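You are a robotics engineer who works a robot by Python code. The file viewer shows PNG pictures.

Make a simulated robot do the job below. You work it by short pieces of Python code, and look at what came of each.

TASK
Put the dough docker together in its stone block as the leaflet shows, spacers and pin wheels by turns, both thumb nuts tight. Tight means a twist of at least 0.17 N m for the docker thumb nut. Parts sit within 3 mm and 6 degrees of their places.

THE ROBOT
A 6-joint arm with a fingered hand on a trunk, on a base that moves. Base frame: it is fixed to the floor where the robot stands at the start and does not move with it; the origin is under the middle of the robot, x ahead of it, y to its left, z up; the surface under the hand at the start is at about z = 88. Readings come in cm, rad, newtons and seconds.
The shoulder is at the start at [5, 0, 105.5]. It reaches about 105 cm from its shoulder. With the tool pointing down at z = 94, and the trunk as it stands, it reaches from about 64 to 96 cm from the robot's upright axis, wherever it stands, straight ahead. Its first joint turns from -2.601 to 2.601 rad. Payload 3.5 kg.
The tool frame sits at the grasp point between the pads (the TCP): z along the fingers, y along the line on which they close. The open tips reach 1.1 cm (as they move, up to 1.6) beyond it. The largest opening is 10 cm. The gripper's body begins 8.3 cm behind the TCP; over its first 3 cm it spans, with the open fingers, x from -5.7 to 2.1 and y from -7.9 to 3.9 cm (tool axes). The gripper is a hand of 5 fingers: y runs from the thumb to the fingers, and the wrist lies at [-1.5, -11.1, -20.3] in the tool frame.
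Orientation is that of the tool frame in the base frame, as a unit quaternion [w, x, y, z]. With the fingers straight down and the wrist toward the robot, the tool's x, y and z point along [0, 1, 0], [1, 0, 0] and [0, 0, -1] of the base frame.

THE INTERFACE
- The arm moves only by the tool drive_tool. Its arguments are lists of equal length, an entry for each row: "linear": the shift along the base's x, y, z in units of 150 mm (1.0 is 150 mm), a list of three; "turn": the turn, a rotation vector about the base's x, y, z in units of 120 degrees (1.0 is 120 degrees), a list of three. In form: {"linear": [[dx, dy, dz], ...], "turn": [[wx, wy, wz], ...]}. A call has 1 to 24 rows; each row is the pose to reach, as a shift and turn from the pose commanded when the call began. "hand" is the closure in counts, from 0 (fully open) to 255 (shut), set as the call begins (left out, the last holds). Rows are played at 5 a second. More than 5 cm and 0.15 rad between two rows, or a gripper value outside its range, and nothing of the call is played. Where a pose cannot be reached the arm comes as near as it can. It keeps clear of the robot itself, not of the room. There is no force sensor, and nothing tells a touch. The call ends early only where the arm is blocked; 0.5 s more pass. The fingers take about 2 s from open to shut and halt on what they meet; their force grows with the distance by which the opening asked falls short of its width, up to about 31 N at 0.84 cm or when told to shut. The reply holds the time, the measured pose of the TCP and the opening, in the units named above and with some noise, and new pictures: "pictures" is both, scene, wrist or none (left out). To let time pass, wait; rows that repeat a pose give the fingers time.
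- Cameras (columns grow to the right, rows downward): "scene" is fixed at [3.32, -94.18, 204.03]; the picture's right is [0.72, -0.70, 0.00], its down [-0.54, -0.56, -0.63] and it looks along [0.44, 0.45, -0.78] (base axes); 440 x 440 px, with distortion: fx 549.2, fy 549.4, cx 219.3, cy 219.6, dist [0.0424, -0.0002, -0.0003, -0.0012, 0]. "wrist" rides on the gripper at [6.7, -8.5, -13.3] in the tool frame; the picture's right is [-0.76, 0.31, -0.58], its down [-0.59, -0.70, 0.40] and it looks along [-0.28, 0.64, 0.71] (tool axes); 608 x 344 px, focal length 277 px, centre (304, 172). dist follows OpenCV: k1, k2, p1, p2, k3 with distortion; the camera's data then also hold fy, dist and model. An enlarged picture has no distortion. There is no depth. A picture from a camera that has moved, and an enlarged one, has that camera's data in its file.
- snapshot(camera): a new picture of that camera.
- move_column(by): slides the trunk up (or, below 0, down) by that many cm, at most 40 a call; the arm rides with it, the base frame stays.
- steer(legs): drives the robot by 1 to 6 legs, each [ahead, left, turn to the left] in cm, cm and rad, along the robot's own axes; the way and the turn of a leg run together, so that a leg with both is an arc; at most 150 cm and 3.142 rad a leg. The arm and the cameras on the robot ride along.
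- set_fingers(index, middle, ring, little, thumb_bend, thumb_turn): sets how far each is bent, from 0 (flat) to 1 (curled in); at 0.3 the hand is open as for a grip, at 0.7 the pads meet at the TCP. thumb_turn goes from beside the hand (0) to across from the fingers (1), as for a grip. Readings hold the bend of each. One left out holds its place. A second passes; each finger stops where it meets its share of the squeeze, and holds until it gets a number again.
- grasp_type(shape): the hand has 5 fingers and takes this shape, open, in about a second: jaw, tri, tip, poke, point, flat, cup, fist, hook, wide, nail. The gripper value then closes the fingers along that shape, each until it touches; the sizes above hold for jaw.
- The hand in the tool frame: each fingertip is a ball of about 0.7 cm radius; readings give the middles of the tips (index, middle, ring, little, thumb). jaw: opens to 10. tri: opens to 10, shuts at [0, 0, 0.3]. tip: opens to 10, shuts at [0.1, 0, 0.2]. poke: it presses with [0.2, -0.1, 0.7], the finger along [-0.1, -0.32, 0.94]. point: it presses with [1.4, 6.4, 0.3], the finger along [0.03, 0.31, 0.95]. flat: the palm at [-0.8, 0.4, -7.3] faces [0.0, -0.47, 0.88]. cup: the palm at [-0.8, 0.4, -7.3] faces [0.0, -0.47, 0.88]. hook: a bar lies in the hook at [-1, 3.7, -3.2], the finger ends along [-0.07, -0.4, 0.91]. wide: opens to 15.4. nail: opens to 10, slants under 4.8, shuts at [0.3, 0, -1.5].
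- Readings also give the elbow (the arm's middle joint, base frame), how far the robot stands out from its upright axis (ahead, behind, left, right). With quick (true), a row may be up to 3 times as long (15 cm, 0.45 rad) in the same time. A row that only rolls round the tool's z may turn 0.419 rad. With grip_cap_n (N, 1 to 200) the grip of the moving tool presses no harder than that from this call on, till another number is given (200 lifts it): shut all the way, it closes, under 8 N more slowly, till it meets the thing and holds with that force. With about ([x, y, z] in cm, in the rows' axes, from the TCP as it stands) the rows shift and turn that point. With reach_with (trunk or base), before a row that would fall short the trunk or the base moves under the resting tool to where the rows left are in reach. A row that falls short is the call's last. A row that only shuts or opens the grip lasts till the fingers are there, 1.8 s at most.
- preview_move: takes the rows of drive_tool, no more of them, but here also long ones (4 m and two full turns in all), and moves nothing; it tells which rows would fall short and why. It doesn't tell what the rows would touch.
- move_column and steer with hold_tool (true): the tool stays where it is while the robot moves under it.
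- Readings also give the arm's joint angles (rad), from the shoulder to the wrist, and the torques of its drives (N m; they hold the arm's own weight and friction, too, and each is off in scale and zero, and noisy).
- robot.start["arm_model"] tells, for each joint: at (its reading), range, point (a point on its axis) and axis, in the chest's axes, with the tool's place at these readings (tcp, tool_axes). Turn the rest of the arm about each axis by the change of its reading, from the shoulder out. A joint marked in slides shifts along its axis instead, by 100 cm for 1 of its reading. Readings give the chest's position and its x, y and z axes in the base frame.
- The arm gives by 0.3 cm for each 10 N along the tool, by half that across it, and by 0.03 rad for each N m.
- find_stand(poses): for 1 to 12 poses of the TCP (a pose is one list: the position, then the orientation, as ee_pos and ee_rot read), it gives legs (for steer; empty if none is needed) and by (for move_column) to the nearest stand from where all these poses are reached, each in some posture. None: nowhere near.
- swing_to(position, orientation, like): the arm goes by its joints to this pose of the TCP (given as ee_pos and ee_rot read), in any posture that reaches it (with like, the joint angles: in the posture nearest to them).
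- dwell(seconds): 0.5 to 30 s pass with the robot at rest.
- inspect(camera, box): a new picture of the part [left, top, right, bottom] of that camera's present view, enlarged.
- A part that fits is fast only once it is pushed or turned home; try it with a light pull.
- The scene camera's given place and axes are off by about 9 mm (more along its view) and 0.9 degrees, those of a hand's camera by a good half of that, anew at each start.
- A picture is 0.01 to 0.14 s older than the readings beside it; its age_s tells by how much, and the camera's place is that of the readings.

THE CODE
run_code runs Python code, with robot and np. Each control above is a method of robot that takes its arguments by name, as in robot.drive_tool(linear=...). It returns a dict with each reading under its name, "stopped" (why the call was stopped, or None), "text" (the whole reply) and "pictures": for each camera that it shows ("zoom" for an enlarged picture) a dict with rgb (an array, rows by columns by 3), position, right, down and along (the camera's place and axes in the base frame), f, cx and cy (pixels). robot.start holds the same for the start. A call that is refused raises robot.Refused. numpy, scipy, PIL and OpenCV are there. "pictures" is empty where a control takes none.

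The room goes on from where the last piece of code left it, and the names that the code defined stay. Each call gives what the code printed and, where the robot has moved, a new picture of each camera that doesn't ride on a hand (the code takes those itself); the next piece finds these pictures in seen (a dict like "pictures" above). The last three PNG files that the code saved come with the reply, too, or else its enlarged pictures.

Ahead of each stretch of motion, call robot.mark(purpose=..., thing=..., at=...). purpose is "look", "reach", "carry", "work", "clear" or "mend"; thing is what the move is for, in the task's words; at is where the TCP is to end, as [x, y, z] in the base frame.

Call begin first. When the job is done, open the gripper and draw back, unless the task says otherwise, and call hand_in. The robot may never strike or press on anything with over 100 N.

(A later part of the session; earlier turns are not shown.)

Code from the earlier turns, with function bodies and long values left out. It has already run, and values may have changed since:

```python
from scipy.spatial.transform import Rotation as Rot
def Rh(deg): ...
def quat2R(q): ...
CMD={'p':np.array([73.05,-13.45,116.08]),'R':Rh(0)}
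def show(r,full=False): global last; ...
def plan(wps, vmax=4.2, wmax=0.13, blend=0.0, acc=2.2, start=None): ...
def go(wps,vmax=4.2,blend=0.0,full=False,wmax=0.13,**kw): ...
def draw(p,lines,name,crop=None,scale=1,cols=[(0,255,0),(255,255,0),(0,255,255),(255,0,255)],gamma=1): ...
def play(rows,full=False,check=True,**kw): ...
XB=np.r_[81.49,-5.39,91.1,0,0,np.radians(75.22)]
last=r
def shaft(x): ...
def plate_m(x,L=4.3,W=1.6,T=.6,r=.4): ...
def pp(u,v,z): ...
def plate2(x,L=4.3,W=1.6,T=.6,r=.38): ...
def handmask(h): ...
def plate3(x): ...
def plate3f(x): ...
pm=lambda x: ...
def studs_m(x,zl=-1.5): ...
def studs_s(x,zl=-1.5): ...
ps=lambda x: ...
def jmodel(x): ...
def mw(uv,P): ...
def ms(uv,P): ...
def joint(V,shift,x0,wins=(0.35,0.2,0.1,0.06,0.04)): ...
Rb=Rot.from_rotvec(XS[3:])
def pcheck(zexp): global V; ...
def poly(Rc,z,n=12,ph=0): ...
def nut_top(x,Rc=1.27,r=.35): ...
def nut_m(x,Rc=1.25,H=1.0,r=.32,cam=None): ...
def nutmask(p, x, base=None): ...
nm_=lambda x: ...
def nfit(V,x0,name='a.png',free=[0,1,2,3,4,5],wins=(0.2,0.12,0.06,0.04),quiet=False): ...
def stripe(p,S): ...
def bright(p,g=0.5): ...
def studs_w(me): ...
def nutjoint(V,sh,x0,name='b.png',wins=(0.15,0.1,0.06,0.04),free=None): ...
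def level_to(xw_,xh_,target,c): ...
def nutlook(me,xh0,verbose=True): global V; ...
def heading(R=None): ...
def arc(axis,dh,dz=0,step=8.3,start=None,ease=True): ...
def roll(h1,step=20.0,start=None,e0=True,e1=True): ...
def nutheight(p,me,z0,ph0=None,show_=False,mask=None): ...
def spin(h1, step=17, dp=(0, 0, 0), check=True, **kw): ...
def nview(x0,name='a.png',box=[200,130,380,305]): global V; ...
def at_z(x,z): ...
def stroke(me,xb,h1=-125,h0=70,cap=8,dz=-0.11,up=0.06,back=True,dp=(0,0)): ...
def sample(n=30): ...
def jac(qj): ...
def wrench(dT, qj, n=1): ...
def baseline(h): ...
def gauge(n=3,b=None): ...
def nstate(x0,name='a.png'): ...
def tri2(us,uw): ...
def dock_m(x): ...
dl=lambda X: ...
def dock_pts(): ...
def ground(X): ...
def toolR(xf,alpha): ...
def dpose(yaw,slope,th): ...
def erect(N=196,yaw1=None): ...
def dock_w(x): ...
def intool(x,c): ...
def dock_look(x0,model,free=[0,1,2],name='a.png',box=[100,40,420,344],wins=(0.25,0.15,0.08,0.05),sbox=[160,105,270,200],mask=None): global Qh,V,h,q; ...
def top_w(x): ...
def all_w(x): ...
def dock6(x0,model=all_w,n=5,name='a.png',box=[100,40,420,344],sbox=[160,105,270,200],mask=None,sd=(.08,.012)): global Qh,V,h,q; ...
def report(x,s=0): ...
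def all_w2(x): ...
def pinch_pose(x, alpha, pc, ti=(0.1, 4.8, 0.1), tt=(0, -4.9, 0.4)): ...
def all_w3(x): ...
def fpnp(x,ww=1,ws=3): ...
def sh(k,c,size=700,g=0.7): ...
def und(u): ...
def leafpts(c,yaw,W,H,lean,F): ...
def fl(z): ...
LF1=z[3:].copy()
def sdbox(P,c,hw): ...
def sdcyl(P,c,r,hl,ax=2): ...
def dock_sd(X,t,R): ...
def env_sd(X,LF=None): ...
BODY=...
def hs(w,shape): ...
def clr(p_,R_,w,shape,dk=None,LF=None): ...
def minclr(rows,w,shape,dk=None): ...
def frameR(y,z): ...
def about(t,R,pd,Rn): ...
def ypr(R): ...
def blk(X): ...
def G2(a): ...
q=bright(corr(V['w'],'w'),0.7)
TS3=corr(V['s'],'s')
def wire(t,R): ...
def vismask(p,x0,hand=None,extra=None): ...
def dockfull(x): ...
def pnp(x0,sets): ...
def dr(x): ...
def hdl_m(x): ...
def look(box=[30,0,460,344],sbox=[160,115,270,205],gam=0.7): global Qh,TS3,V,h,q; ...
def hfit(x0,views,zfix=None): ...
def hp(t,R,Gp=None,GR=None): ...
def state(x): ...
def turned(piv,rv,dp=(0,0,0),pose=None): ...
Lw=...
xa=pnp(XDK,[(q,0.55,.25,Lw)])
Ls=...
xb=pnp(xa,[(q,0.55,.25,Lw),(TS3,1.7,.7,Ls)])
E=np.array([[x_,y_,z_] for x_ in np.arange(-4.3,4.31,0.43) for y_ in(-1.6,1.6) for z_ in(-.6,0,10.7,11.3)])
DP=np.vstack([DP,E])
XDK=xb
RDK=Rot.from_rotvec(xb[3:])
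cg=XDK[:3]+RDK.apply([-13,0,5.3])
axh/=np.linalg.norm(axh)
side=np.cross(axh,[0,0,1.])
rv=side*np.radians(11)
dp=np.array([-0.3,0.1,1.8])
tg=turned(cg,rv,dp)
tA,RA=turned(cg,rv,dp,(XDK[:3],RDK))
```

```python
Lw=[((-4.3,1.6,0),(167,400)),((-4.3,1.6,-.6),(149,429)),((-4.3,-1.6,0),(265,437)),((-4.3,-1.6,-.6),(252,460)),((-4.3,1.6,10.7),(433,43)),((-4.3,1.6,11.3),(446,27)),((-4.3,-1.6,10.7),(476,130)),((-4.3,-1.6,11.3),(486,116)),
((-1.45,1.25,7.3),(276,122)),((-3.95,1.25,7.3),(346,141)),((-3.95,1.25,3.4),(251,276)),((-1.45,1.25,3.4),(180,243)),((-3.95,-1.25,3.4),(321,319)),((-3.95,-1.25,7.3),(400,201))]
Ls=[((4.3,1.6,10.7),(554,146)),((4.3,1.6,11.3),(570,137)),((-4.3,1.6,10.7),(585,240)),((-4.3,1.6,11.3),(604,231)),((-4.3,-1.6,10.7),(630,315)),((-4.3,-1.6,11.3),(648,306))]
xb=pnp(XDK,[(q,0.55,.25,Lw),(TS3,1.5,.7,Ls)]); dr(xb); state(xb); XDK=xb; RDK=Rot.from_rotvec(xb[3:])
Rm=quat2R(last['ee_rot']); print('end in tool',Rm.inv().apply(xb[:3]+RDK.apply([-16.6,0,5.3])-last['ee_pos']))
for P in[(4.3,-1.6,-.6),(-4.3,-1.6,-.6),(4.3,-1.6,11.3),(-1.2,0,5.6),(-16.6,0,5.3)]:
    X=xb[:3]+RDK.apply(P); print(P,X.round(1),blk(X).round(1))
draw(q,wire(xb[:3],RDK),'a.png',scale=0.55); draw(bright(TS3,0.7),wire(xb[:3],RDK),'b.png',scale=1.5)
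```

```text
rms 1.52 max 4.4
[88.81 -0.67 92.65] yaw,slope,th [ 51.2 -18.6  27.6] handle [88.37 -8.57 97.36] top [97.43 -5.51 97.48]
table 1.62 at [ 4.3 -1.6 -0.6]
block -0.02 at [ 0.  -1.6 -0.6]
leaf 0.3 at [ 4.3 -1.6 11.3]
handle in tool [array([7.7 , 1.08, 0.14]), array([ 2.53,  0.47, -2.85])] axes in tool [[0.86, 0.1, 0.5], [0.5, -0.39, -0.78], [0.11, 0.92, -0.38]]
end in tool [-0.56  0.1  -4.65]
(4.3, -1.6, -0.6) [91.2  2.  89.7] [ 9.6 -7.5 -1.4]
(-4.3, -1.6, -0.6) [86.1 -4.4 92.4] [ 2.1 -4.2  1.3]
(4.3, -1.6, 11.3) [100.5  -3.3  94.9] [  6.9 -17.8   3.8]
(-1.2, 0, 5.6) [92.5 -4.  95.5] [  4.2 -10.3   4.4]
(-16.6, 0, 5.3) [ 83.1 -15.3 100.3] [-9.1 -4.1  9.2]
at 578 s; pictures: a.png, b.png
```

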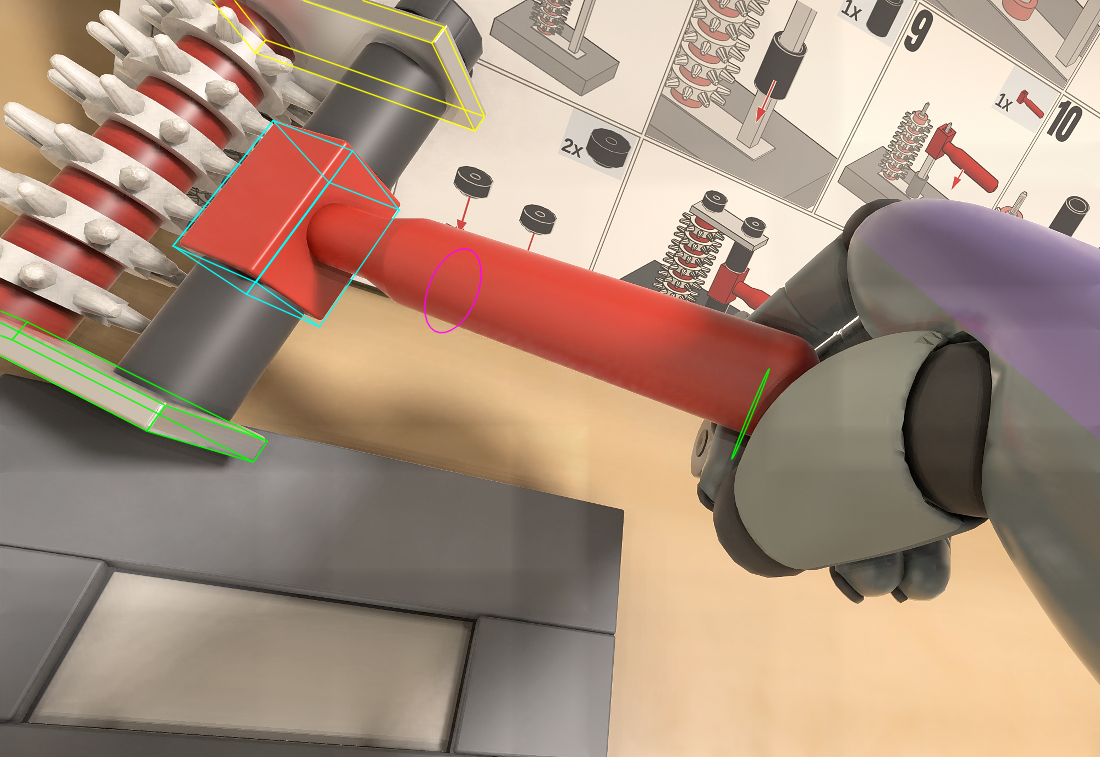

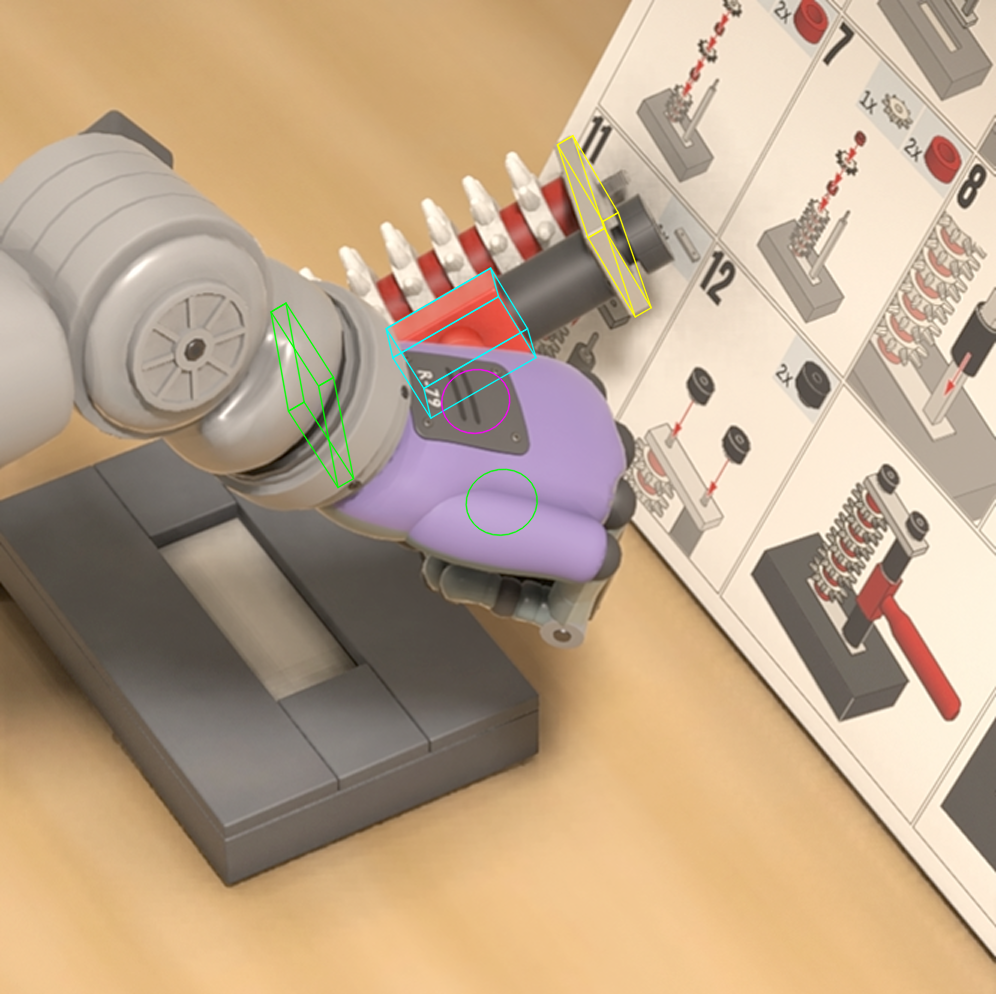

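```python
FIST=np.array([(.6,2.4,-2.6,1),(.6,0,-2.3,.8),(.56,-1.6,-4,.7),(-1.1,2.4,-2.6,1),(-1,0,-2.6,.8),(-1,-1.9,-4.4,.7),(-2.9,2.4,-3.0,1),(-2.7,0,-3.2,.8),(-4.6,2.0,-4,1),(-4,0,-3.9,.8),(.2,2.2,-2.7,.8),(.2,-.3,-1.7,1.1),(.2,-3.2,-4.2,1.4)]+BODY)
def clrS(p_,R_,S=FIST):
    X=p_+R_.apply(S[:,:3]); return {k:round(float((v-S[:,3]).min()),1) for k,v in env_sd(X).items()}
t_,R_=XDK[:3].copy(),RDK; A=t_+R_.apply([0,-1.6,-.6]); B=t_+R_.apply([4.3,-1.6,11.3]); E0=t_+R_.apply([-16.6,0,5.3]); SET=[]
for i in range(40):
    C=t_+R_.apply([-4.3,-1.6,-.6]); piv=A if C[2]>91.12 else C; u=(B-piv)/np.linalg.norm(B-piv)
    t_,R_=turned(piv,u*np.radians(1.0),pose=(t_,R_)); SET.append((t_,R_))
    if i%4==3:
        E=t_+R_.apply([-16.6,0,5.3]); push=R_.apply([1,0,0])*min(2.0,i/6); o=env_sd(t_+R_.apply(DP[DP[:,2]>10])); o2=env_sd(t_+R_.apply(DP[DP[:,0]<-4.4])); nutg=env_sd(t_+R_.apply([[-2.7+1.25*np.cos(a),1.25*np.sin(a),12.75] for a in np.arange(0,6.3,.3)]))['leaf'].min()
        print(i+1,ypr(R_).round(0),'E',E.round(1),'C',C[2].round(2),'nut-leaf',round(nutg-.3,1),'handle-block',o2['block'].min().round(1),'CoM',(t_+R_.apply([-1.2,0,5.6])).round(1),clrS(CMD['p']+E-E0+push,CMD['R']))
```

```text
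4 [ 53. -15.  26.] E [ 83.3 -15.9  99.3] C 92.24 nut-leaf 2.3 handle-block 4.9 CoM [92.5 -4.2 95.3] {'table': 7.3, 'block': 4.2, 'leaf': 9.4}
8 [ 55. -12.  24.] E [ 83.5 -16.6  98.2] C 91.99 nut-leaf 2.0 handle-block 4.5 CoM [92.5 -4.4 95.2] {'table': 6.1, 'block': 3.1, 'leaf': 8.3}
12 [56. -8. 22.] E [ 83.8 -17.1  97.2] C 91.74 nut-leaf 1.7 handle-block 4.1 CoM [92.5 -4.6 95. ] {'table': 5.0, 'block': 2.0, 'leaf': 7.2}
16 [57. -5. 21.] E [ 84.1 -17.6  96. ] C 91.48 nut-leaf 1.3 handle-block 3.5 CoM [92.6 -4.8 94.8] {'table': 4.0, 'block': 1.0, 'leaf': 6.4}
20 [59. -1. 19.] E [ 84.4 -18.   94.9] C 91.21 nut-leaf 1.0 handle-block 2.7 CoM [92.6 -4.9 94.6] {'table': 3.0, 'block': 0.3, 'leaf': 5.6}
24 [60.  2. 17.] E [ 84.7 -18.2  94. ] C 91.08 nut-leaf 0.7 handle-block 2.1 CoM [92.6 -5.1 94.6] {'table': 2.2, 'block': 0.2, 'leaf': 4.9}
28 [61.  5. 15.] E [ 84.9 -18.4  93.1] C 91.08 nut-leaf 0.3 handle-block 1.6 CoM [92.7 -5.2 94.5] {'table': 1.4, 'block': 0.4, 'leaf': 4.3}
32 [62.  8. 13.] E [ 85.2 -18.5  92.2] C 91.08 nut-leaf 0.0 handle-block 1.3 CoM [92.7 -5.3 94.4] {'table': 0.6, 'block': -0.4, 'leaf': 3.7}
36 [62. 11. 11.] E [ 85.4 -18.6  91.3] C 91.08 nut-leaf -0.3 handle-block 1.1 CoM [92.7 -5.4 94.3] {'table': -0.2, 'block': -1.2, 'leaf': 3.1}
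40 [63. 14.  8.] E [ 85.7 -18.6  90.4] C 91.08 nut-leaf -0.4 handle-block 1.1 CoM [92.8 -5.5 94.3] {'table': -1.0, 'block': -1.9, 'leaf': 2.6}
at 578 s; pictures: none, as the robot has not moved
```

```python
import time
def dock_spheres():
    S=[];W=[]
    def seg(a,b,r,st=0.15):
        a,b=np.array(a,float),np.array(b,float); n=int(np.linalg.norm(b-a)/st)+2
        for s in np.linspace(0,1,n): S.append(np.r_[a+s*(b-a),r]); W.append(0)
    for z_ in(-.3,11.0):
        c=[(-4.0,-1.3),(4.0,-1.3),(4.0,1.3),(-4.0,1.3)]
        for i in range(4): seg((*c[i],z_),(*c[(i+1)%4],z_),.33,0.2)
    seg((-2.7,0,1.2),(-2.7,0,9.5),1.24,.4); seg((-4,0,5.3),(-5.5,0,5.3),.7,.3); seg((-7,0,5.3),(-15.5,0,5.3),1.1,.35); seg((2.7,0,11.3),(2.7,0,12.15),.32,.4)
    for x_ in(-3.65,-1.75):
        for y_ in(-.95,.95): seg((x_,y_,3.6),(x_,y_,7.0),.32,.3)
    for a in np.arange(0,6.28,.4): S.append([-2.7+.95*np.cos(a),.95*np.sin(a),12.42,.32]); W.append(0)
    for k in range(6):
        for a in np.arange(0,6.28,.157): S.append([2.7+2.35*np.cos(a),2.35*np.sin(a),1.2+1.6*k,.3]); W.append(1)
    return np.array(S),np.array(W,bool)
DS,DW=dock_spheres(); COM=np.array([-1.2,0,5.55]); Mb=Rb.as_matrix()
yw,_,_,ln,_=LF1[2:]; le=np.array([np.cos(yw),np.sin(yw),0]); lb=np.array([np.sin(yw),-np.cos(yw),0]); lu=np.cos(ln)*np.array([0,0,1.])+np.sin(ln)*lb; lnrm=-np.cos(ln)*lb+np.sin(ln)*np.array([0,0,1.]); lo=np.r_[LF1[:2],88.2]+0.3*lnrm
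def contacts(X,r):
    out=[]; d=X[:,2]-88.05-r; i=np.nonzero(d<0)[0]
    if len(i): out.append((0,i,-d[i],np.tile([0,0,1.],(len(i),1))))
    P=(X-XB[:3])@Mb; Cc=np.clip(P,[-8.5,-5.85,-3.1],[8.5,5.85,0]); D=P-Cc; L=np.sqrt((D*D).sum(1)); i=np.nonzero(L<r)[0]
    if len(i): out.append((1,i,r[i]-L[i],(D[i]/np.maximum(L[i],1e-6)[:,None])@Mb.T))
    D=X-lo; d=D@lnrm-r; i=np.nonzero((d<0)&(np.abs(D@le)<21))[0]
    if len(i): out.append((2,i,-d[i],np.tile(lnrm,(len(i),1))))
    return out
def sim(x0,path,T,mu,axial=False,dt=1.2e-3,rec=8,xg=-15.5):
    # path(t)-> cage point or None; unit weight, lengths in cm
    g=981*0.25; R=Rot.from_rotvec(x0[3:]).as_matrix(); c=x0[:3]+R@COM; v=np.zeros(3); w=np.zeros(3); I=np.array([18.,40,24]); m=1/g; P0=DS[:,:3]-COM; r=DS[:,3]; sp=np.zeros((3,len(DS),3)); out=[]; n=int(T/dt); vmax=0; xe=None; lost=False
    for s in range(n):
        X=P0@R.T; F=np.array([0,0,-1.])-m*3*v; M=-m*60*w; new=np.zeros_like(sp)
        for k,i,pen,N in contacts(X+c,r):
            kk=40/len(i)**0.7; a=X[i]-N*r[i,None]; vv=v+np.cross(w,a); vn=(vv*N).sum(1); fn=np.maximum(kk*(pen-0.006*vn),0); u=sp[k,i]+vv*dt; u-=N*(u*N).sum(1)[:,None]
            zz=R[:,2]-N*(N@R[:,2])[:,None]; zz/=np.linalg.norm(zz,axis=1)[:,None]+1e-9; wh=DW[i]; u[wh]=(zz*(u*zz).sum(1)[:,None])[wh]
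            L=np.linalg.norm(u,axis=1)*kk; u*=np.minimum(1,mu*fn/(L+1e-9))[:,None]; new[k,i]=u; f=N*fn[:,None]-kk*u; F+=f.sum(0); M+=np.cross(a,f).sum(0)
        sp=new; hp_=path(s*dt)
        if hp_ is not None and not lost:
            ax=R[:,0]; o=c+R@(np.array([0,0,5.3])-COM); xe=xg if axial else (hp_-o)@ax
            if xe<-16.7: lost=True
            a=o+ax*xe-c; e=hp_-(c+a); f=4*e-0.03*(v+np.cross(w,a))
            if not axial: f-=ax*(f@ax)
            F+=f; M+=np.cross(a,f)
        v+=F/m*dt; wl=R.T@w; wl+=(R.T@M)/(m*I)*dt; w=R@wl; c=c+v*dt; th=w*dt; K_=np.array([[0,-th[2],th[1]],[th[2],0,-th[0]],[-th[1],th[0],0]]); R=(np.eye(3)+K_+K_@K_/2)@R; vmax=max(vmax,np.linalg.norm(v))
        if (s+1)%(n//rec)==0:
            Rr=Rot.from_matrix(R); R=Rr.as_matrix(); out.append((c-R@COM,Rr,c.copy(),None if xe is None else round(xe,1),lost,round(vmax*2),[int(k) for k,_,_,_ in contacts(P0@R.T+c,r)])); vmax=0
    return out
def lin(pts,ts,end): 
    pts=np.array(pts,float); return lambda t:None if t>end else np.array([np.interp(t,ts,pts[:,j]) for j in range(3)])
def pr(o):
    for t_,R_,c,xe,lost,vm,ct in o: print('  ',ypr(R_).round(0),'com',c.round(1),'blk',blk(c).round(1)[:2],'end',(t_+R_.apply([-16.6,0,5.3])).round(1),xe,lost,'v',vm,ct)
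G0=XDK[:3]+RDK.apply([-15.7,0,5.3]); print(G0)
t0=time.time()
for mu in(0.25,0.6):
    print('settle',mu); pr(sim(XDK,lin([G0,G0+[2,-0.8,-4],[86.5,-16,93.2]],[0.3,1.8,3],3.2),4.4,mu,rec=6))
print(time.time()-t0)
```

```text
[ 83.64 -14.6   99.99]
settle 0.25
   [ 53. -16.  24.] com [92.6 -4.2 95.1] blk [  4.  -10.4] end [ 83.4 -15.9  99.2] -15.2 False v 12 [1, 2]
   [56. -9. 21.] com [92.6 -4.5 94.8] blk [  3.7 -10.5] end [ 83.9 -17.   97.2] -14.4 False v 1 [1, 2]
   [60. -3. 16.] com [92.6 -4.7 94.4] blk [  3.5 -10.5] end [ 84.6 -17.9  95.2] -13.9 False v 4 [1, 2]
   [65. -0.  5.] com [91.9 -4.6 93.3] blk [ 3.4 -9.8] end [ 85.2 -18.5  93.4] -13.8 False v 16 [1, 2]
   [64.  1.  4.] com [91.8 -4.7 93.2] blk [ 3.3 -9.8] end [ 84.9 -18.5  93. ] -13.7 False v 3 [1, 2]
   [64.  1.  4.] com [91.8 -4.7 93.2] blk [ 3.3 -9.8] end [ 84.9 -18.5  93. ] -13.7 False v 0 [1, 2]
settle 0.6
   [ 53. -16.  24.] com [92.5 -4.3 95.1] blk [  3.9 -10.4] end [ 83.3 -15.9  99.2] -15.1 False v 12 [1, 2]
   [56. -9. 21.] com [92.6 -4.7 94.8] blk [  3.5 -10.5] end [ 83.8 -17.1  97.2] -14.2 False v 1 [1, 2]
   [59. -3. 18.] com [92.6 -5.  94.5] blk [  3.2 -10.6] end [ 84.4 -18.   95.2] -13.7 False v 2 [1, 2]
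   [61.  4. 14.] com [92.7 -5.3 94.3] blk [  3.  -10.8] end [ 85.  -18.6  93.1] -13.6 False v 1 [1, 2]
   [62.  7. 11.] com [92.7 -5.4 94.2] blk [  2.9 -10.8] end [ 85.2 -18.7  92.1] -13.6 False v 4 [1, 2]
   [62.  7. 11.] com [92.7 -5.4 94.2] blk [  2.9 -10.8] end [ 85.2 -18.7  92.1] -13.6 False v 0 [1, 2]
9.346607208251953
at 578 s; pictures: none, as the robot has not moved
```

```python
def sim2(x0,ctl,T,mu,dt=1.2e-3,rec=8,axial=False,mua=0.0):
    g=981*0.25; R=Rot.from_rotvec(x0[3:]).as_matrix(); c=x0[:3]+R@COM; v=np.zeros(3); w=np.zeros(3); I=np.array([18.,40,24]); m=1/g; P0=DS[:,:3]-COM; r=DS[:,3]; sp=np.zeros((3,len(DS),3)); out=[]; n=int(T/dt); vmax=0; xe=None; lost=False; H=[]; fm=0
    for s in range(n):
        X=P0@R.T; F=np.array([0,0,-1.])-m*3*v; M=-m*60*w; new=np.zeros_like(sp)
        for k,i,pen,N in contacts(X+c,r):
            kk=40/len(i)**0.7; a=X[i]-N*r[i,None]; vv=v+np.cross(w,a); vn=(vv*N).sum(1); fn=np.maximum(kk*(pen-0.006*vn),0); u=sp[k,i]+vv*dt; u-=N*(u*N).sum(1)[:,None]
            zz=R[:,2]-N*(N@R[:,2])[:,None]; zz/=np.linalg.norm(zz,axis=1)[:,None]+1e-9; wh=DW[i]; u[wh]=(zz*(u*zz).sum(1)[:,None])[wh]
            L=np.linalg.norm(u,axis=1)*kk; u*=np.minimum(1,mu*fn/(L+1e-9))[:,None]; new[k,i]=u; f=N*fn[:,None]-kk*u; F+=f.sum(0); M+=np.cross(a,f).sum(0)
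        sp=new; ax=R[:,0]; o=c+R@(np.array([0,0,5.3])-COM); hp_=ctl(s*dt,dt,o,ax)
        if hp_ is not None and not lost:
            xe=axial if axial else (hp_-o)@ax
            if xe<-16.7: lost=True
            a=o+ax*xe-c; e=hp_-(c+a); f=4*e-0.03*(v+np.cross(w,a))
            if not axial: f-=ax*(f@ax)
            F+=f; M+=np.cross(a,f); fm=max(fm,np.linalg.norm(f)); H.append(np.r_[s*dt,hp_])
        v+=F/m*dt; wl=R.T@w; wl+=(R.T@M)/(m*I)*dt; w=R@wl; c=c+v*dt; th=w*dt; K_=np.array([[0,-th[2],th[1]],[th[2],0,-th[0]],[-th[1],th[0],0]]); R=(np.eye(3)+K_+K_@K_/2)@R; vmax=max(vmax,np.linalg.norm(v))
        if (s+1)%(n//rec)==0:
            Rr=Rot.from_matrix(R); R=Rr.as_matrix(); out.append((c-R@COM,Rr,c.copy(),(None if xe is None else float(round(xe,1)),float(round(fm,2))),lost,round(vmax*2),[int(k) for k,_,_,_ in contacts(P0@R.T+c,r)])); vmax=0; fm=0
    return out,np.array(H)
def follower(zs,ts,psi_end,end,speed=6.0,xt=-13.5):
    st=dict(p=G0.copy())
    def ctl(t,dt,o,ax):
        if t>end: return None
        p=st['p']; xe=(p-o)@ax; p+=ax*np.clip((xt-xe)*6,-8,8)*dt; hd=np.degrees(np.arctan2(ax[1],ax[0]))
        if t>0.3 and hd>psi_end: n_=np.array([-ax[1],ax[0],0]); p+=n_/np.linalg.norm(n_)*speed*dt
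        p[2]=np.interp(t,ts,zs); return p.copy()
    return ctl
for mu in(0.25,0.6):
    print('swing',mu); o,H=sim2(XDK,follower([100,97.5,97.5,93],[0.2,1.0,4.2,5.2],-10,5.3),6,mu,rec=10); pr(o)
```

```text
swing 0.25
   [ 43. -17.  27.] com [92.3 -4.1 95.2] blk [  4.1 -10.1] end [ 81.4 -14.   99.7] (-13.3, 0.4) False v 12 [1, 2]
   [ 28. -15.  13.] com [91.  -4.2 94.4] blk [ 3.6 -8.9] end [ 77.8 -11.   98.4] (-13.2, 0.28) False v 7 [1, 2]
   [ 16. -24.  -1.] com [90.  -3.4 92.3] blk [ 4.1 -7.7] end [76.4 -7.  98.6] (-13.8, 0.65) False v 27 [0, 1, 2]
   [  3. -24.  -0.] com [90.6 -2.4 92.3] blk [ 5.2 -8.1] end [76.6 -2.8 98.6] (-13.7, 0.26) False v 7 [0, 2]
   [-10. -24.  -0.] com [91.4 -1.6 92.3] blk [ 6.2 -8.6] end [77.7  1.1 98.6] (-13.7, 0.35) False v 4 [0, 2]
   [-10. -25.  -0.] com [91.4 -1.6 92.3] blk [ 6.2 -8.6] end [77.7  1.1 98.7] (-13.5, 0.24) False v 2 [0, 2]
   [-10. -25.  -0.] com [91.4 -1.6 92.3] blk [ 6.2 -8.6] end [77.7  1.1 98.7] (-13.5, 0.22) False v 0 [0, 2]
   [-10. -15.   2.] com [91.2 -1.5 91.8] blk [ 6.2 -8.4] end [76.6  1.4 95.7] (-13.2, 0.28) False v 3 [0, 1]
   [-10. -10.   2.] com [91.1 -1.5 92. ] blk [ 6.3 -8.3] end [76.2  1.5 94.6] (-13.4, 0.46) False v 10 [1]
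   [ -9. -14.   2.] com [91.3 -1.5 91.8] blk [ 6.3 -8.5] end [76.6  1.2 95.6] (-13.4, 0.0) False v 13 [0, 1, 2]
swing 0.6
   [ 42. -18.  25.] com [92.  -4.8 95.2] blk [  3.3 -10. ] end [ 80.9 -14.4  99.9] (-13.0, 0.47) False v 12 [1, 2]
   [ 20. -17.  12.] com [90.3 -6.6 94.1] blk [ 1.1 -8.8] end [ 76.3 -11.4  98.5] (-12.9, 0.25) False v 11 [1, 2]
   [  1. -24.  -4.] com [88.8 -6.8 92.5] blk [ 0.5 -7.5] end [74.8 -6.9 98.7] (-13.4, 0.7) False v 27 [0, 1]
   [-10. -24.  -0.] com [89.3 -6.  92.3] blk [ 1.4 -7.7] end [75.6 -3.3 98.7] (-13.7, 0.39) False v 5 [0]
   [-10. -25.  -0.] com [90.1 -6.1 92.3] blk [ 1.5 -8.5] end [76.4 -3.4 98.7] (-13.6, 0.28) False v 9 [0, 2]
   [-10. -25.  -0.] com [90.1 -6.1 92.3] blk [ 1.5 -8.6] end [76.4 -3.4 98.7] (-13.5, 0.22) False v 0 [0, 2]
   [-10. -25.  -0.] com [90.1 -6.1 92.3] blk [ 1.5 -8.6] end [76.4 -3.4 98.7] (-13.5, 0.22) False v 0 [0, 2]
   [-11. -13.  -1.] com [89.9 -6.1 92.2] blk [ 1.5 -8.3] end [75.2 -3.2 95.7] (-13.2, 0.45) False v 4 [1]
   [-11.  -7.  -1.] com [89.8 -6.1 92.4] blk [ 1.4 -8.2] end [74.8 -3.  94.4] (-13.4, 0.39) False v 9 [1]
   [-12. -18.  -1.] com [90.1 -6.1 91.9] blk [ 1.5 -8.5] end [75.8 -2.9 96.7] (-13.4, 0.0) False v 15 [0, 1]
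at 578 s; pictures: none, as the robot has not moved
```

```python
def acc(t_,R_):
    # room for the tips of a wide clamp at both end faces
    X=t_+R_.apply([[0.6,0.3,13.0],[-1.1,0.3,13.0],[0,0.3,-2.3]]); o=env_sd(X); return np.min([o[k] for k in o],0).round(1)-0.7
RES={}
for pe in(35,22):
    for mu in(0.2,0.4,0.8):
        o,H=sim2(XDK,follower([100,96.3,96.3,95.6],[0.2,1.2,3.2,3.6],pe,3.7),4.8,mu,rec=8); RES[pe,mu]=(o,H)
        print(pe,mu,'vmax',[a[5] for a in o],'room',acc(*o[-1][:2])); pr([o[2],o[5],o[-1]])
```

```text
35 0.2 vmax [13, 26, 2, 0, 0, 1, 20, 0] room [1.  2.  2.6]
   [ 35. -13.   4.] com [90.5 -3.4 93.5] blk [ 4.3 -8.2] end [ 78.1 -11.7  97. ] (-13.5, 0.79) False v 2 [1, 2]
   [ 35. -11.   4.] com [90.5 -3.4 93.3] blk [ 4.2 -8.2] end [ 77.9 -11.9  96.1] (-13.4, 0.35) False v 1 [1, 2]
   [ 34. -10. -11.] com [89.6 -2.9 92. ] blk [ 4.5 -7.2] end [ 76.8 -11.1  94.7] (-13.5, 0.0) False v 0 [1, 2]
35 0.4 vmax [12, 9, 3, 0, 0, 2, 18, 1] room [0.9 1.7 1.6]
   [34. -9. 17.] com [91.1 -5.8 94.5] blk [ 2.1 -9.4] end [ 78.3 -14.1  96.7] (-13.5, 0.3) False v 3 [1, 2]
   [34. -6. 15.] com [91.  -5.9 94.3] blk [ 1.9 -9.3] end [ 78.1 -14.2  95.9] (-13.4, 0.21) False v 2 [1, 2]
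   [38.  3. -2.] com [89.6 -6.3 92.7] blk [ 1.2 -8.1] end [ 77.2 -15.5  92.1] (-13.4, 0.0) False v 1 [1, 2]
35 0.8 vmax [11, 10, 3, 0, 0, 2, 12, 0] room [1.2 2.  1.4]
   [33. -9. 17.] com [91.  -6.1 94.5] blk [ 1.8 -9.4] end [ 78.2 -14.2  96.7] (-13.5, 0.3) False v 3 [1, 2]
   [33. -6. 16.] com [90.9 -6.2 94.3] blk [ 1.6 -9.3] end [ 77.9 -14.4  95.9] (-13.4, 0.23) False v 2 [1, 2]
   [36.  7.  7.] com [90.6 -6.8 93.7] blk [ 1.  -9.2] end [ 78.1 -15.7  91.9] (-13.4, 0.0) False v 0 [1, 2]
22 0.2 vmax [13, 25, 26, 2, 0, 1, 1, 1] room [2.2 2.8 3.3]
   [ 23. -20.  -1.] com [89.6 -2.2 92.1] blk [ 5.2 -7. ] end [76.1 -7.6 97.4] (-13.5, 0.55) False v 26 [0, 1]
   [ 21. -17.  -4.] com [89.5 -2.3 92.1] blk [ 5. -7.] end [75.7 -7.4 96.5] (-13.4, 0.05) False v 1 [0, 1]
   [ 21. -15.  -6.] com [89.5 -2.4 92.1] blk [ 5. -7.] end [75.5 -7.4 96.1] (-13.4, 0.0) False v 1 [0, 1]
22 0.4 vmax [12, 11, 9, 0, 0, 4, 22, 0] room [1.9 3.1 1.4]
   [ 21. -13.   6.] com [89.9 -6.6 93.6] blk [ 1.  -8.5] end [ 75.8 -11.8  96.9] (-13.5, 0.47) False v 9 [1, 2]
   [ 21. -11.   4.] com [89.7 -6.7 93.3] blk [ 0.9 -8.3] end [ 75.5 -11.9  96.2] (-13.4, 0.27) False v 4 [1, 2]
   [20. -2. -5.] com [89.  -6.9 92.3] blk [ 0.5 -7.6] end [ 74.4 -11.9  92.8] (-13.4, 0.0) False v 0 [1, 2]
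22 0.8 vmax [11, 12, 1, 0, 0, 2, 15, 0] room [1.8 3.  1.4]
   [ 21. -11.  10.] com [90.2 -6.8 93.9] blk [ 0.9 -8.7] end [ 76.  -12.   96.9] (-13.5, 0.33) False v 1 [1, 2]
   [21. -9.  9.] com [90.  -6.9 93.7] blk [ 0.7 -8.7] end [ 75.7 -12.1  96.1] (-13.4, 0.2) False v 2 [1, 2]
   [22.  3.  1.] com [89.5 -7.4 92.9] blk [ 0.2 -8.3] end [ 75.2 -13.   92.1] (-13.4, 0.0) False v 0 [1, 2]
at 578 s; pictures: none, as the robot has not moved
```

```python
CG=CMD['R'].inv().apply(G0-CMD['p']); print(CG,heading())
o,H=RES[22,0.4]
for t in np.arange(0,2.3,0.2): print(round(t,1),H[np.argmin(abs(H[:,0]-t)),1:].round(2))
def cage(pt,R): return np.array(pt)-R.apply(CG),R
Hs=lambda t:H[np.argmin(abs(H[:,0]-t)),1:]
Rmid=Rot.from_rotvec((Rh(-42)*CMD['R'].inv()).as_rotvec()*0.35)*CMD['R']
wp=[cage(Hs(0.35),Rmid),cage(Hs(1.0)+[0,0,0.2],Rh(-43))]
rows=plan(wp,vmax=0.6,wmax=0.04,blend=0.5); print(len(rows),[clrS(*r_) for r_ in rows[::4]],clrS(*rows[-1]))
robot.mark(purpose='mend',thing='fallen docker: swing its handle over the block',at=[float(v) for v in rows[-1][0]])
play(rows)
look(box=[0,0,500,344],sbox=[160,95,270,195]); draw(q,[],'a.png',scale=0.55); draw(bright(TS3,0.7),[],'b.png',scale=1.5)
```

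```text
[ 0.27  0.09 -4.16] -30.82444179449796
0.0 [ 83.65 -14.59 100.  ]
0.2 [ 84.55 -13.48 100.  ]
0.4 [ 84.43 -12.68  99.26]
0.6 [ 83.37 -12.04  98.52]
0.8 [ 82.06 -11.54  97.78]
1.0 [ 80.74 -10.94  97.04]
1.2 [ 79.59 -10.34  96.3 ]
1.4 [ 79.01 -10.57  96.3 ]
1.6 [ 78.76 -10.66  96.3 ]
1.8 [ 78.68 -10.7   96.3 ]
2.0 [ 78.66 -10.71  96.3 ]
2.2 [ 78.65 -10.71  96.3 ]
12 [{'table': 8.2, 'block': 5.2, 'leaf': 10.2}, {'table': 7.4, 'block': 4.3, 'leaf': 10.3}, {'table': 6.4, 'block': 3.3, 'leaf': 11.6}] {'table': 5.6, 'block': 2.6, 'leaf': 12.5}
t 581.0 pos [80.41, -11.13, 93.04] err [-0.08 -0.06 -0.04] rot(deg) [-0.92  0.1  -0.84] w 2.68 stopped None
[[0.55, -1.7, -3.94], [-0.98, -1.87, -4.42], [-2.39, -2.23, -5.04], [-3.17, -1.87, -5.54], [0.24, 2.21, -2.7]]
at 581 s; pictures: scene, a.png, b.png
```

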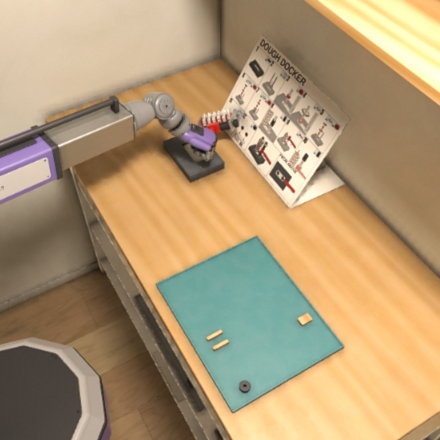

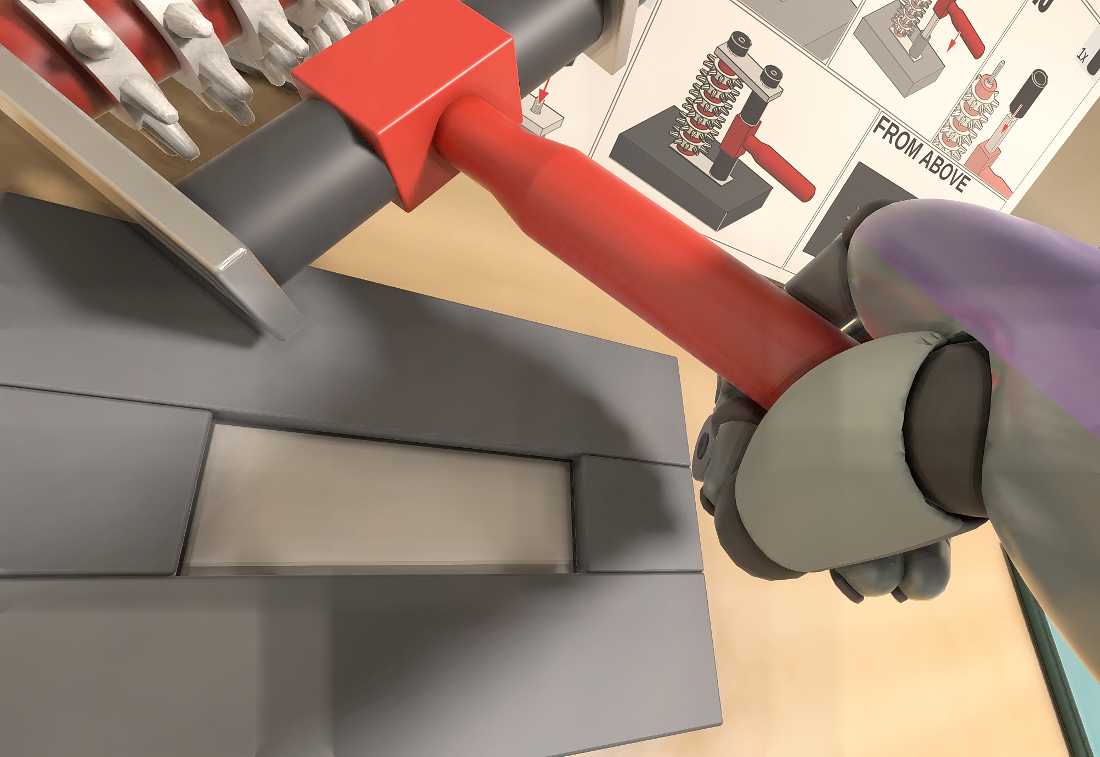

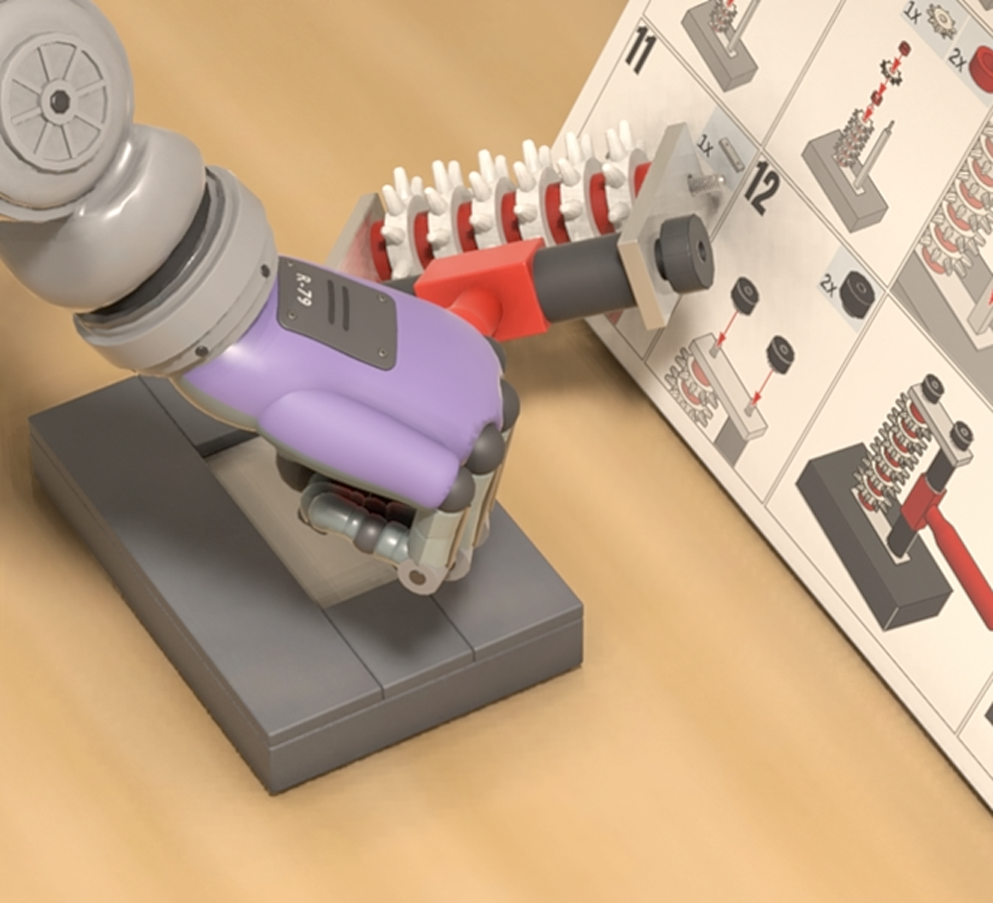

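```python
Lw=[((-4.3,1.6,0),(247,249)),((-4.3,1.6,-.6),(218,270)),((-4.3,-1.6,0),(303,319)),((-4.3,-1.6,-.6),(283,341)),((-4.3,-1.6,10.7),(613,76)),((-4.3,-1.6,11.3),(626,63)),
((-3.95,1.25,7.3),(514,39)),((-3.95,1.25,3.4),(377,135)),((-1.45,1.25,3.4),(291,72)),((-3.95,-1.25,3.4),(409,213)),((-3.95,-1.25,7.3),(522,125))]
Ls=[((4.3,1.6,10.7),(667,128)),((4.3,1.6,11.3),(686,123)),((-4.3,1.6,10.7),(617,244)),((-4.3,1.6,11.3),(639,240)),((-4.3,-1.6,10.7),(645,331)),((-4.3,-1.6,11.3),(665,326)),((4.3,1.6,-.6),(361,196)),((4.3,1.6,0),(379,193))]
xb=pnp(XDK,[(q,0.55,.25,Lw),(TS3,1.5,.7,Ls)]); dr(xb); state(xb); XDK=xb; RDK=Rot.from_rotvec(xb[3:])
Rm=quat2R(last['ee_rot']); print('end in tool',Rm.inv().apply(xb[:3]+RDK.apply([-16.6,0,5.3])-last['ee_pos']),'com',blk(xb[:3]+RDK.apply(COM)),'room',acc(xb[:3],RDK))
o_=xb[:3]+RDK.apply([0,0,5.3]); gp=CMD['p']+CMD['R'].apply(CG); xe=(gp-o_)@RDK.apply([1,0,0]); G0=o_+RDK.apply([xe,0,0]); print(xe,G0,gp)
for pe in(25,12,0):
    for mu in(0.25,0.5):
        o,H=sim2(XDK,follower([G0[2],96.2,96.2,95.4],[0.2,0.8,2.2,2.6],pe,2.7,xt=-13.3),3.6,mu,rec=6); RES[pe,mu]=(o,H)
        print(pe,mu,'vmax',[a[5] for a in o],'room',acc(*o[-1][:2])); pr([o[3],o[-1]])
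```

```text
rms 1.31 max 3.6
[89.1  -0.37 92.64] yaw,slope,th [ 32.1 -13.9  21.9] handle [85.8  -8.13 96.34] top [95.35 -8.5  96.63]
table 1.9 at [ 4.3 -1.6 -0.6]
block -0.04 at [ 0.  -1.6 -0.6]
leaf 0.27 at [ 4.3 -1.6 11.3]
handle in tool [array([ 6.41,  2.07, -3.26]), array([ 0.74,  0.67, -4.64])] axes in tool [[0.94, 0.23, 0.23], [0.29, -0.3, -0.91], [-0.14, 0.92, -0.35]]
end in tool [-2.66 -0.18 -5.46] com [ 2.81 -9.36  3.84] room [2.4 3.5 0.3]
-13.424739754329073 [ 81.06 -11.2   97.77] [ 80.74 -10.94  97.24]
25 0.25 vmax [12, 16, 0, 1, 11, 1] room [1.8 2.3 1.8]
   [ 24. -16. -13.] com [89.1 -5.7 92.5] blk [ 1.6 -7.4] end [ 75.4 -11.5  96.7] (-13.2, 0.23) False v 1 [0, 1, 2]
   [ 19. -11. -11.] com [88.9 -5.8 92.1] blk [ 1.5 -7.3] end [ 74.6 -10.5  95.2] (-13.2, 0.0) False v 1 [0, 1]
25 0.5 vmax [12, 3, 0, 2, 17, 12] room [1.6 2.8 1.4]
   [24. -9. 10.] com [90.4 -5.8 93.9] blk [ 1.9 -8.7] end [ 76.4 -11.8  96.3] (-13.2, 0.2) False v 2 [1, 2]
   [24. -0. -4.] com [89.2 -6.3 92.3] blk [ 1.1 -7.6] end [ 75.  -12.3  92.4] (-13.2, 0.0) False v 12 [1, 2]
12 0.25 vmax [12, 22, 7, 1, 8, 0] room [2.1 2.4 2. ]
   [ 12. -17.  -7.] com [89.6 -4.8 92.3] blk [ 2.7 -7.7] end [75.2 -7.6 96.8] (-13.2, 0.21) False v 1 [0, 1, 2]
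   [ 10. -12.  -9.] com [89.5 -4.9 92. ] blk [ 2.5 -7.6] end [74.6 -7.3 95.3] (-13.2, 0.0) False v 0 [0, 1, 2]
12 0.5 vmax [12, 23, 0, 1, 8, 0] room [2.1 2.4 1.4]
   [ 11. -17.  -8.] com [89.  -6.6 92.3] blk [ 0.8 -7.6] end [74.5 -9.2 96.7] (-13.2, 0.19) False v 1 [0, 1]
   [ 10. -12.  -9.] com [89.  -6.7 92. ] blk [ 0.7 -7.6] end [74.1 -9.1 95.3] (-13.3, 0.0) False v 0 [0, 1, 2]
0 0.25 vmax [12, 22, 8, 2, 2, 1] room [2.5 2.9 3. ]
   [ -0. -19.  -0.] com [90.2 -3.7 91.9] blk [ 3.9 -8. ] end [75.6 -3.4 96.8] (-13.2, 0.24) False v 2 [0, 2]
   [ -1. -14.  -3.] com [90.2 -3.8 91.8] blk [ 3.8 -8. ] end [75.2 -3.3 95.6] (-13.2, 0.0) False v 1 [0, 1]
0 0.5 vmax [12, 24, 5, 1, 5, 1] room [2.6 3.  1.4]
   [ -0. -17.  -4.] com [89.1 -6.  92.3] blk [ 1.4 -7.5] end [74.4 -5.6 96.9] (-13.2, 0.22) False v 1 [1]
   [  0. -18.  -5.] com [89.2 -6.  92.2] blk [ 1.4 -7.6] end [74.6 -5.8 97.1] (-13.2, 0.0) False v 1 [0, 1]
at 581 s; pictures: none, as the robot has not moved
```

```python
def pose2x(t_,R_): return np.r_[t_,R_.as_rotvec()]
ST={}
for mu in(0.45,0.7,1.0):
    o,H=sim2(XDK,follower([G0[2],96.0,95.6,92],[0.2,0.8,1.2,2.2],27,2.3,xt=-13.3),3.0,mu,rec=5); ST[mu]=pose2x(*o[-1][:2]); print(mu,'vmax',[a[5] for a in o],'room',acc(*o[-1][:2])); pr([o[-1]])
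def wb(xb_,yb_,z): return np.r_[(XB[:3]+Rb.apply([xb_,yb_,0]))[:2],z]
for mu in ST:
    x=ST[mu]; R_=Rot.from_rotvec(x[3:]); g=x[:3]+R_.apply([-12.5,0,5.3]); b=blk(g); print(mu,'grip',b.round(1))
    pts=[g,wb(b[0]-0.8,b[1]+3.0,92.6),wb(-5.0,9.5,92.8),wb(-3.5,12.0,92.6)]
    f=lin(pts,[0.2,1.2,2.4,3.2],3.5)
    o,H=sim2(x,lambda t,dt,o,ax:f(t),4.0,mu,rec=8,axial=-12.5); pr(o)
```

```text
0.45 vmax [12, 3, 4, 11, 4] room [1.5 2.6 1.4]
   [27. -0. -4.] com [89.2 -6.1 92.3] blk [ 1.3 -7.6] end [ 75.3 -12.9  92.4] (-13.1, 0.0) False v 4 [1, 2]
0.7 vmax [12, 3, 4, 2, 0] room [1.8 2.8 1.4]
   [24.  4.  3.] com [90.  -6.5 93.2] blk [ 1.1 -8.6] end [ 76.  -12.6  92.1] (-13.3, 0.0) False v 0 [1, 2]
1.0 vmax [13, 4, 4, 2, 1] room [1.8 2.9 1.4]
   [25.  4.  3.] com [90.1 -6.6 93.2] blk [ 1.  -8.6] end [ 76.  -12.8  92.1] (-13.3, 0.0) False v 1 [1, 2]
0.45 grip [-6.1  1.   1.3]
   [24. -0. -5.] com [88.7 -6.6 92.4] blk [ 0.7 -7.2] end [ 74.5 -12.6  92.5] (-12.5, 0.88) False v 9 [1]
   [17. -1. -5.] com [87.6 -7.9 92.4] blk [-0.8 -6.6] end [ 72.8 -12.1  92.6] (-12.5, 0.93) False v 8 [1]
   [12.  0. -3.] com [87.  -8.6 92.5] blk [-1.7 -6.1] end [ 71.9 -11.5  92.5] (-12.5, 5.06) False v 8 [1]
   [ 7.  0. -1.] com [86.3 -8.4 92.6] blk [-1.6 -5.4] end [70.9 -9.9 92.5] (-12.5, 9.81) False v 18 [1]
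   [-3.  4. -1.] com [82.1 -8.5 93.5] blk [-2.8 -1.4] end [66.8 -7.3 92.5] (-12.5, 9.55) False v 90 [1]
   [-8.  4. -0.] com [80.7 -8.  93.4] blk [-2.7  0.1] end [65.5 -5.7 92.3] (-12.5, 0.37) False v 9 [1]
   [-9.  5. -0.] com [80.1 -7.8 93.4] blk [-2.7  0.8] end [64.9 -5.  92.2] (-12.5, 0.4) False v 6 [1]
   [-9.  9. -0.] com [79.9 -7.7 93.1] blk [-2.7  0.9] end [65.  -5.  90.7] (-12.5, 0.26) False v 13 [1]
0.7 grip [-5.8  0.3  1.3]
   [23.  1. -2.] com [89.3 -6.7 92.6] blk [ 0.8 -7.9] end [ 75.1 -12.5  92.4] (-12.5, 0.45) False v 11 [1, 2]
   [20. -1. -4.] com [88.1 -7.2 92.4] blk [-0.1 -6.9] end [ 73.6 -12.3  92.6] (-12.5, 1.3) False v 10 [1]
   [12. -0. -4.] com [87.1 -8.1 92.5] blk [-1.1 -6.1] end [ 72.  -11.1  92.6] (-12.5, 3.39) False v 10 [1]
   [ 9.  1. -2.] com [86.7 -7.9 92.5] blk [-1.1 -5.7] end [ 71.4 -10.2  92.3] (-12.5, 10.87) False v 21 [1]
   [-1.  5. -3.] com [81.8 -8.  93.6] blk [-2.4 -1. ] end [66.5 -7.5 92.3] (-12.5, 12.81) False v 147 []
   [-5.  4. -0.] com [80.7 -7.5 93.4] blk [-2.2  0.2] end [65.5 -5.9 92.3] (-12.5, 1.92) False v 36 [1]
   [-7.  5. -0.] com [80.1 -7.3 93.4] blk [-2.2  0.8] end [64.9 -5.2 92.2] (-12.5, 0.37) False v 7 [1]
   [-7.  9. -0.] com [80.  -7.3 93.1] blk [-2.2  0.9] end [65.  -5.2 90.7] (-12.5, 0.26) False v 13 [1]
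1.0 grip [-5.9  0.2  1.3]
   [23.  2. -1.] com [89.4 -6.9 92.7] blk [ 0.6 -8.1] end [ 75.1 -12.6  92.3] (-12.5, 0.62) False v 10 [1, 2]
   [20. -1. -4.] com [88.3 -7.4 92.4] blk [-0.2 -7.1] end [ 73.7 -12.3  92.6] (-12.5, 1.65) False v 10 [1]
   [14.  1. -7.] com [87.  -7.9 92.7] blk [-1. -6.] end [ 72.  -11.4  92.5] (-12.5, 3.13) False v 16 [1]
   [11.  2. -5.] com [86.8 -7.8 92.6] blk [-1.  -5.7] end [ 71.6 -10.5  92.2] (-12.5, 11.67) False v 21 [1]
   [ 9.  3. -5.] com [86.3 -7.6 92.8] blk [-0.9 -5.2] end [71.  -9.8 92. ] (-12.5, 18.53) False v 13 [1]
   [-8. 10. -1.] com [79.8 -7.7 94.5] blk [-2.6  1.1] end [64.8 -5.4 91.7] (-12.5, 20.46) False v 228 []
   [-10.   5.  -0.] com [80.1 -8.  93.4] blk [-2.9  0.7] end [65.  -5.  92.2] (-12.5, 6.11) False v 121 [1]
   [-10.   9.  -0.] com [79.8 -7.9 93.1] blk [-2.9  1. ] end [64.9 -4.9 90.7] (-12.5, 0.31) False v 15 [1]
at 581 s; pictures: none, as the robot has not moved
```

```python
CG=CMD['R'].inv().apply(G0-CMD['p']); print(CG)
o,H=sim2(XDK,follower([G0[2],96.1,96.0],[0.2,0.8,1.4],24,2.3,xt=-13.4),1.5,0.7,rec=3); pr(o)
pA=H[-1,1:]; axA=o[-1][1].apply([1,0,0]); axh=axA*[1,1,0]/np.linalg.norm(axA[:2]); RA_=Rh(-55)
wp=[cage(pA,RA_),cage(pA-axh*2.0+[0,0,0.0],RA_)+(0.5,),cage(pA-axh*6.0+[0,0,-0.1],RA_)+(0.28,)]
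rows=plan(wp,vmax=0.6,wmax=0.04,blend=0.3); print(len(rows),[(r_[0].round(1).tolist(),clrS(*r_)['block']) for r_ in rows[::3]],clrS(*rows[-1]))
robot.mark(purpose='mend',thing='fallen docker: set its handle down on the block',at=[float(v) for v in rows[-1][0]])
play(rows)
look(box=[0,0,500,344],sbox=[160,95,270,195]); draw(q,[],'a.png',scale=0.55); draw(bright(TS3,0.7),[],'b.png',scale=1.5)
```

```text
[ 0.3   0.51 -4.69]
   [ 25. -13.  14.] com [90.7 -5.8 94.3] blk [ 2. -9.] end [ 77.  -11.9  97.8] (-13.0, 0.42) False v 12 [1, 2]
   [ 23. -10.  11.] com [90.4 -6.1 93.9] blk [ 1.6 -8.8] end [ 76.4 -11.8  96.6] (-13.3, 0.43) False v 11 [1, 2]
   [ 23. -10.  10.] com [90.4 -6.1 93.9] blk [ 1.6 -8.8] end [ 76.3 -11.8  96.5] (-13.4, 0.19) False v 0 [1, 2]
24 [([80.2, -10.9, 92.7], 2.2), ([79.2, -10.5, 91.8], 1.3), ([78.0, -10.6, 91.3], 0.8), ([76.7, -11.1, 91.3], 0.8), ([76.0, -11.5, 91.3], 0.8), ([75.2, -11.8, 91.3], 0.8), ([74.5, -12.1, 91.2], 0.7), ([73.7, -12.4, 91.2], 0.7)] {'table': 3.8, 'block': 0.8, 'leaf': 17.9}
t 586.3 pos [73.19, -12.65, 91.16] err [-0.   -0.   -0.05] rot(deg) [-1.01  0.52 -0.67] w 2.68 stopped None
[[0.63, -1.58, -4.01], [-0.98, -1.87, -4.42], [-2.39, -2.23, -5.04], [-3.17, -1.87, -5.54], [0.24, 2.21, -2.7]]
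at 586 s; pictures: scene, a.png, b.png
```

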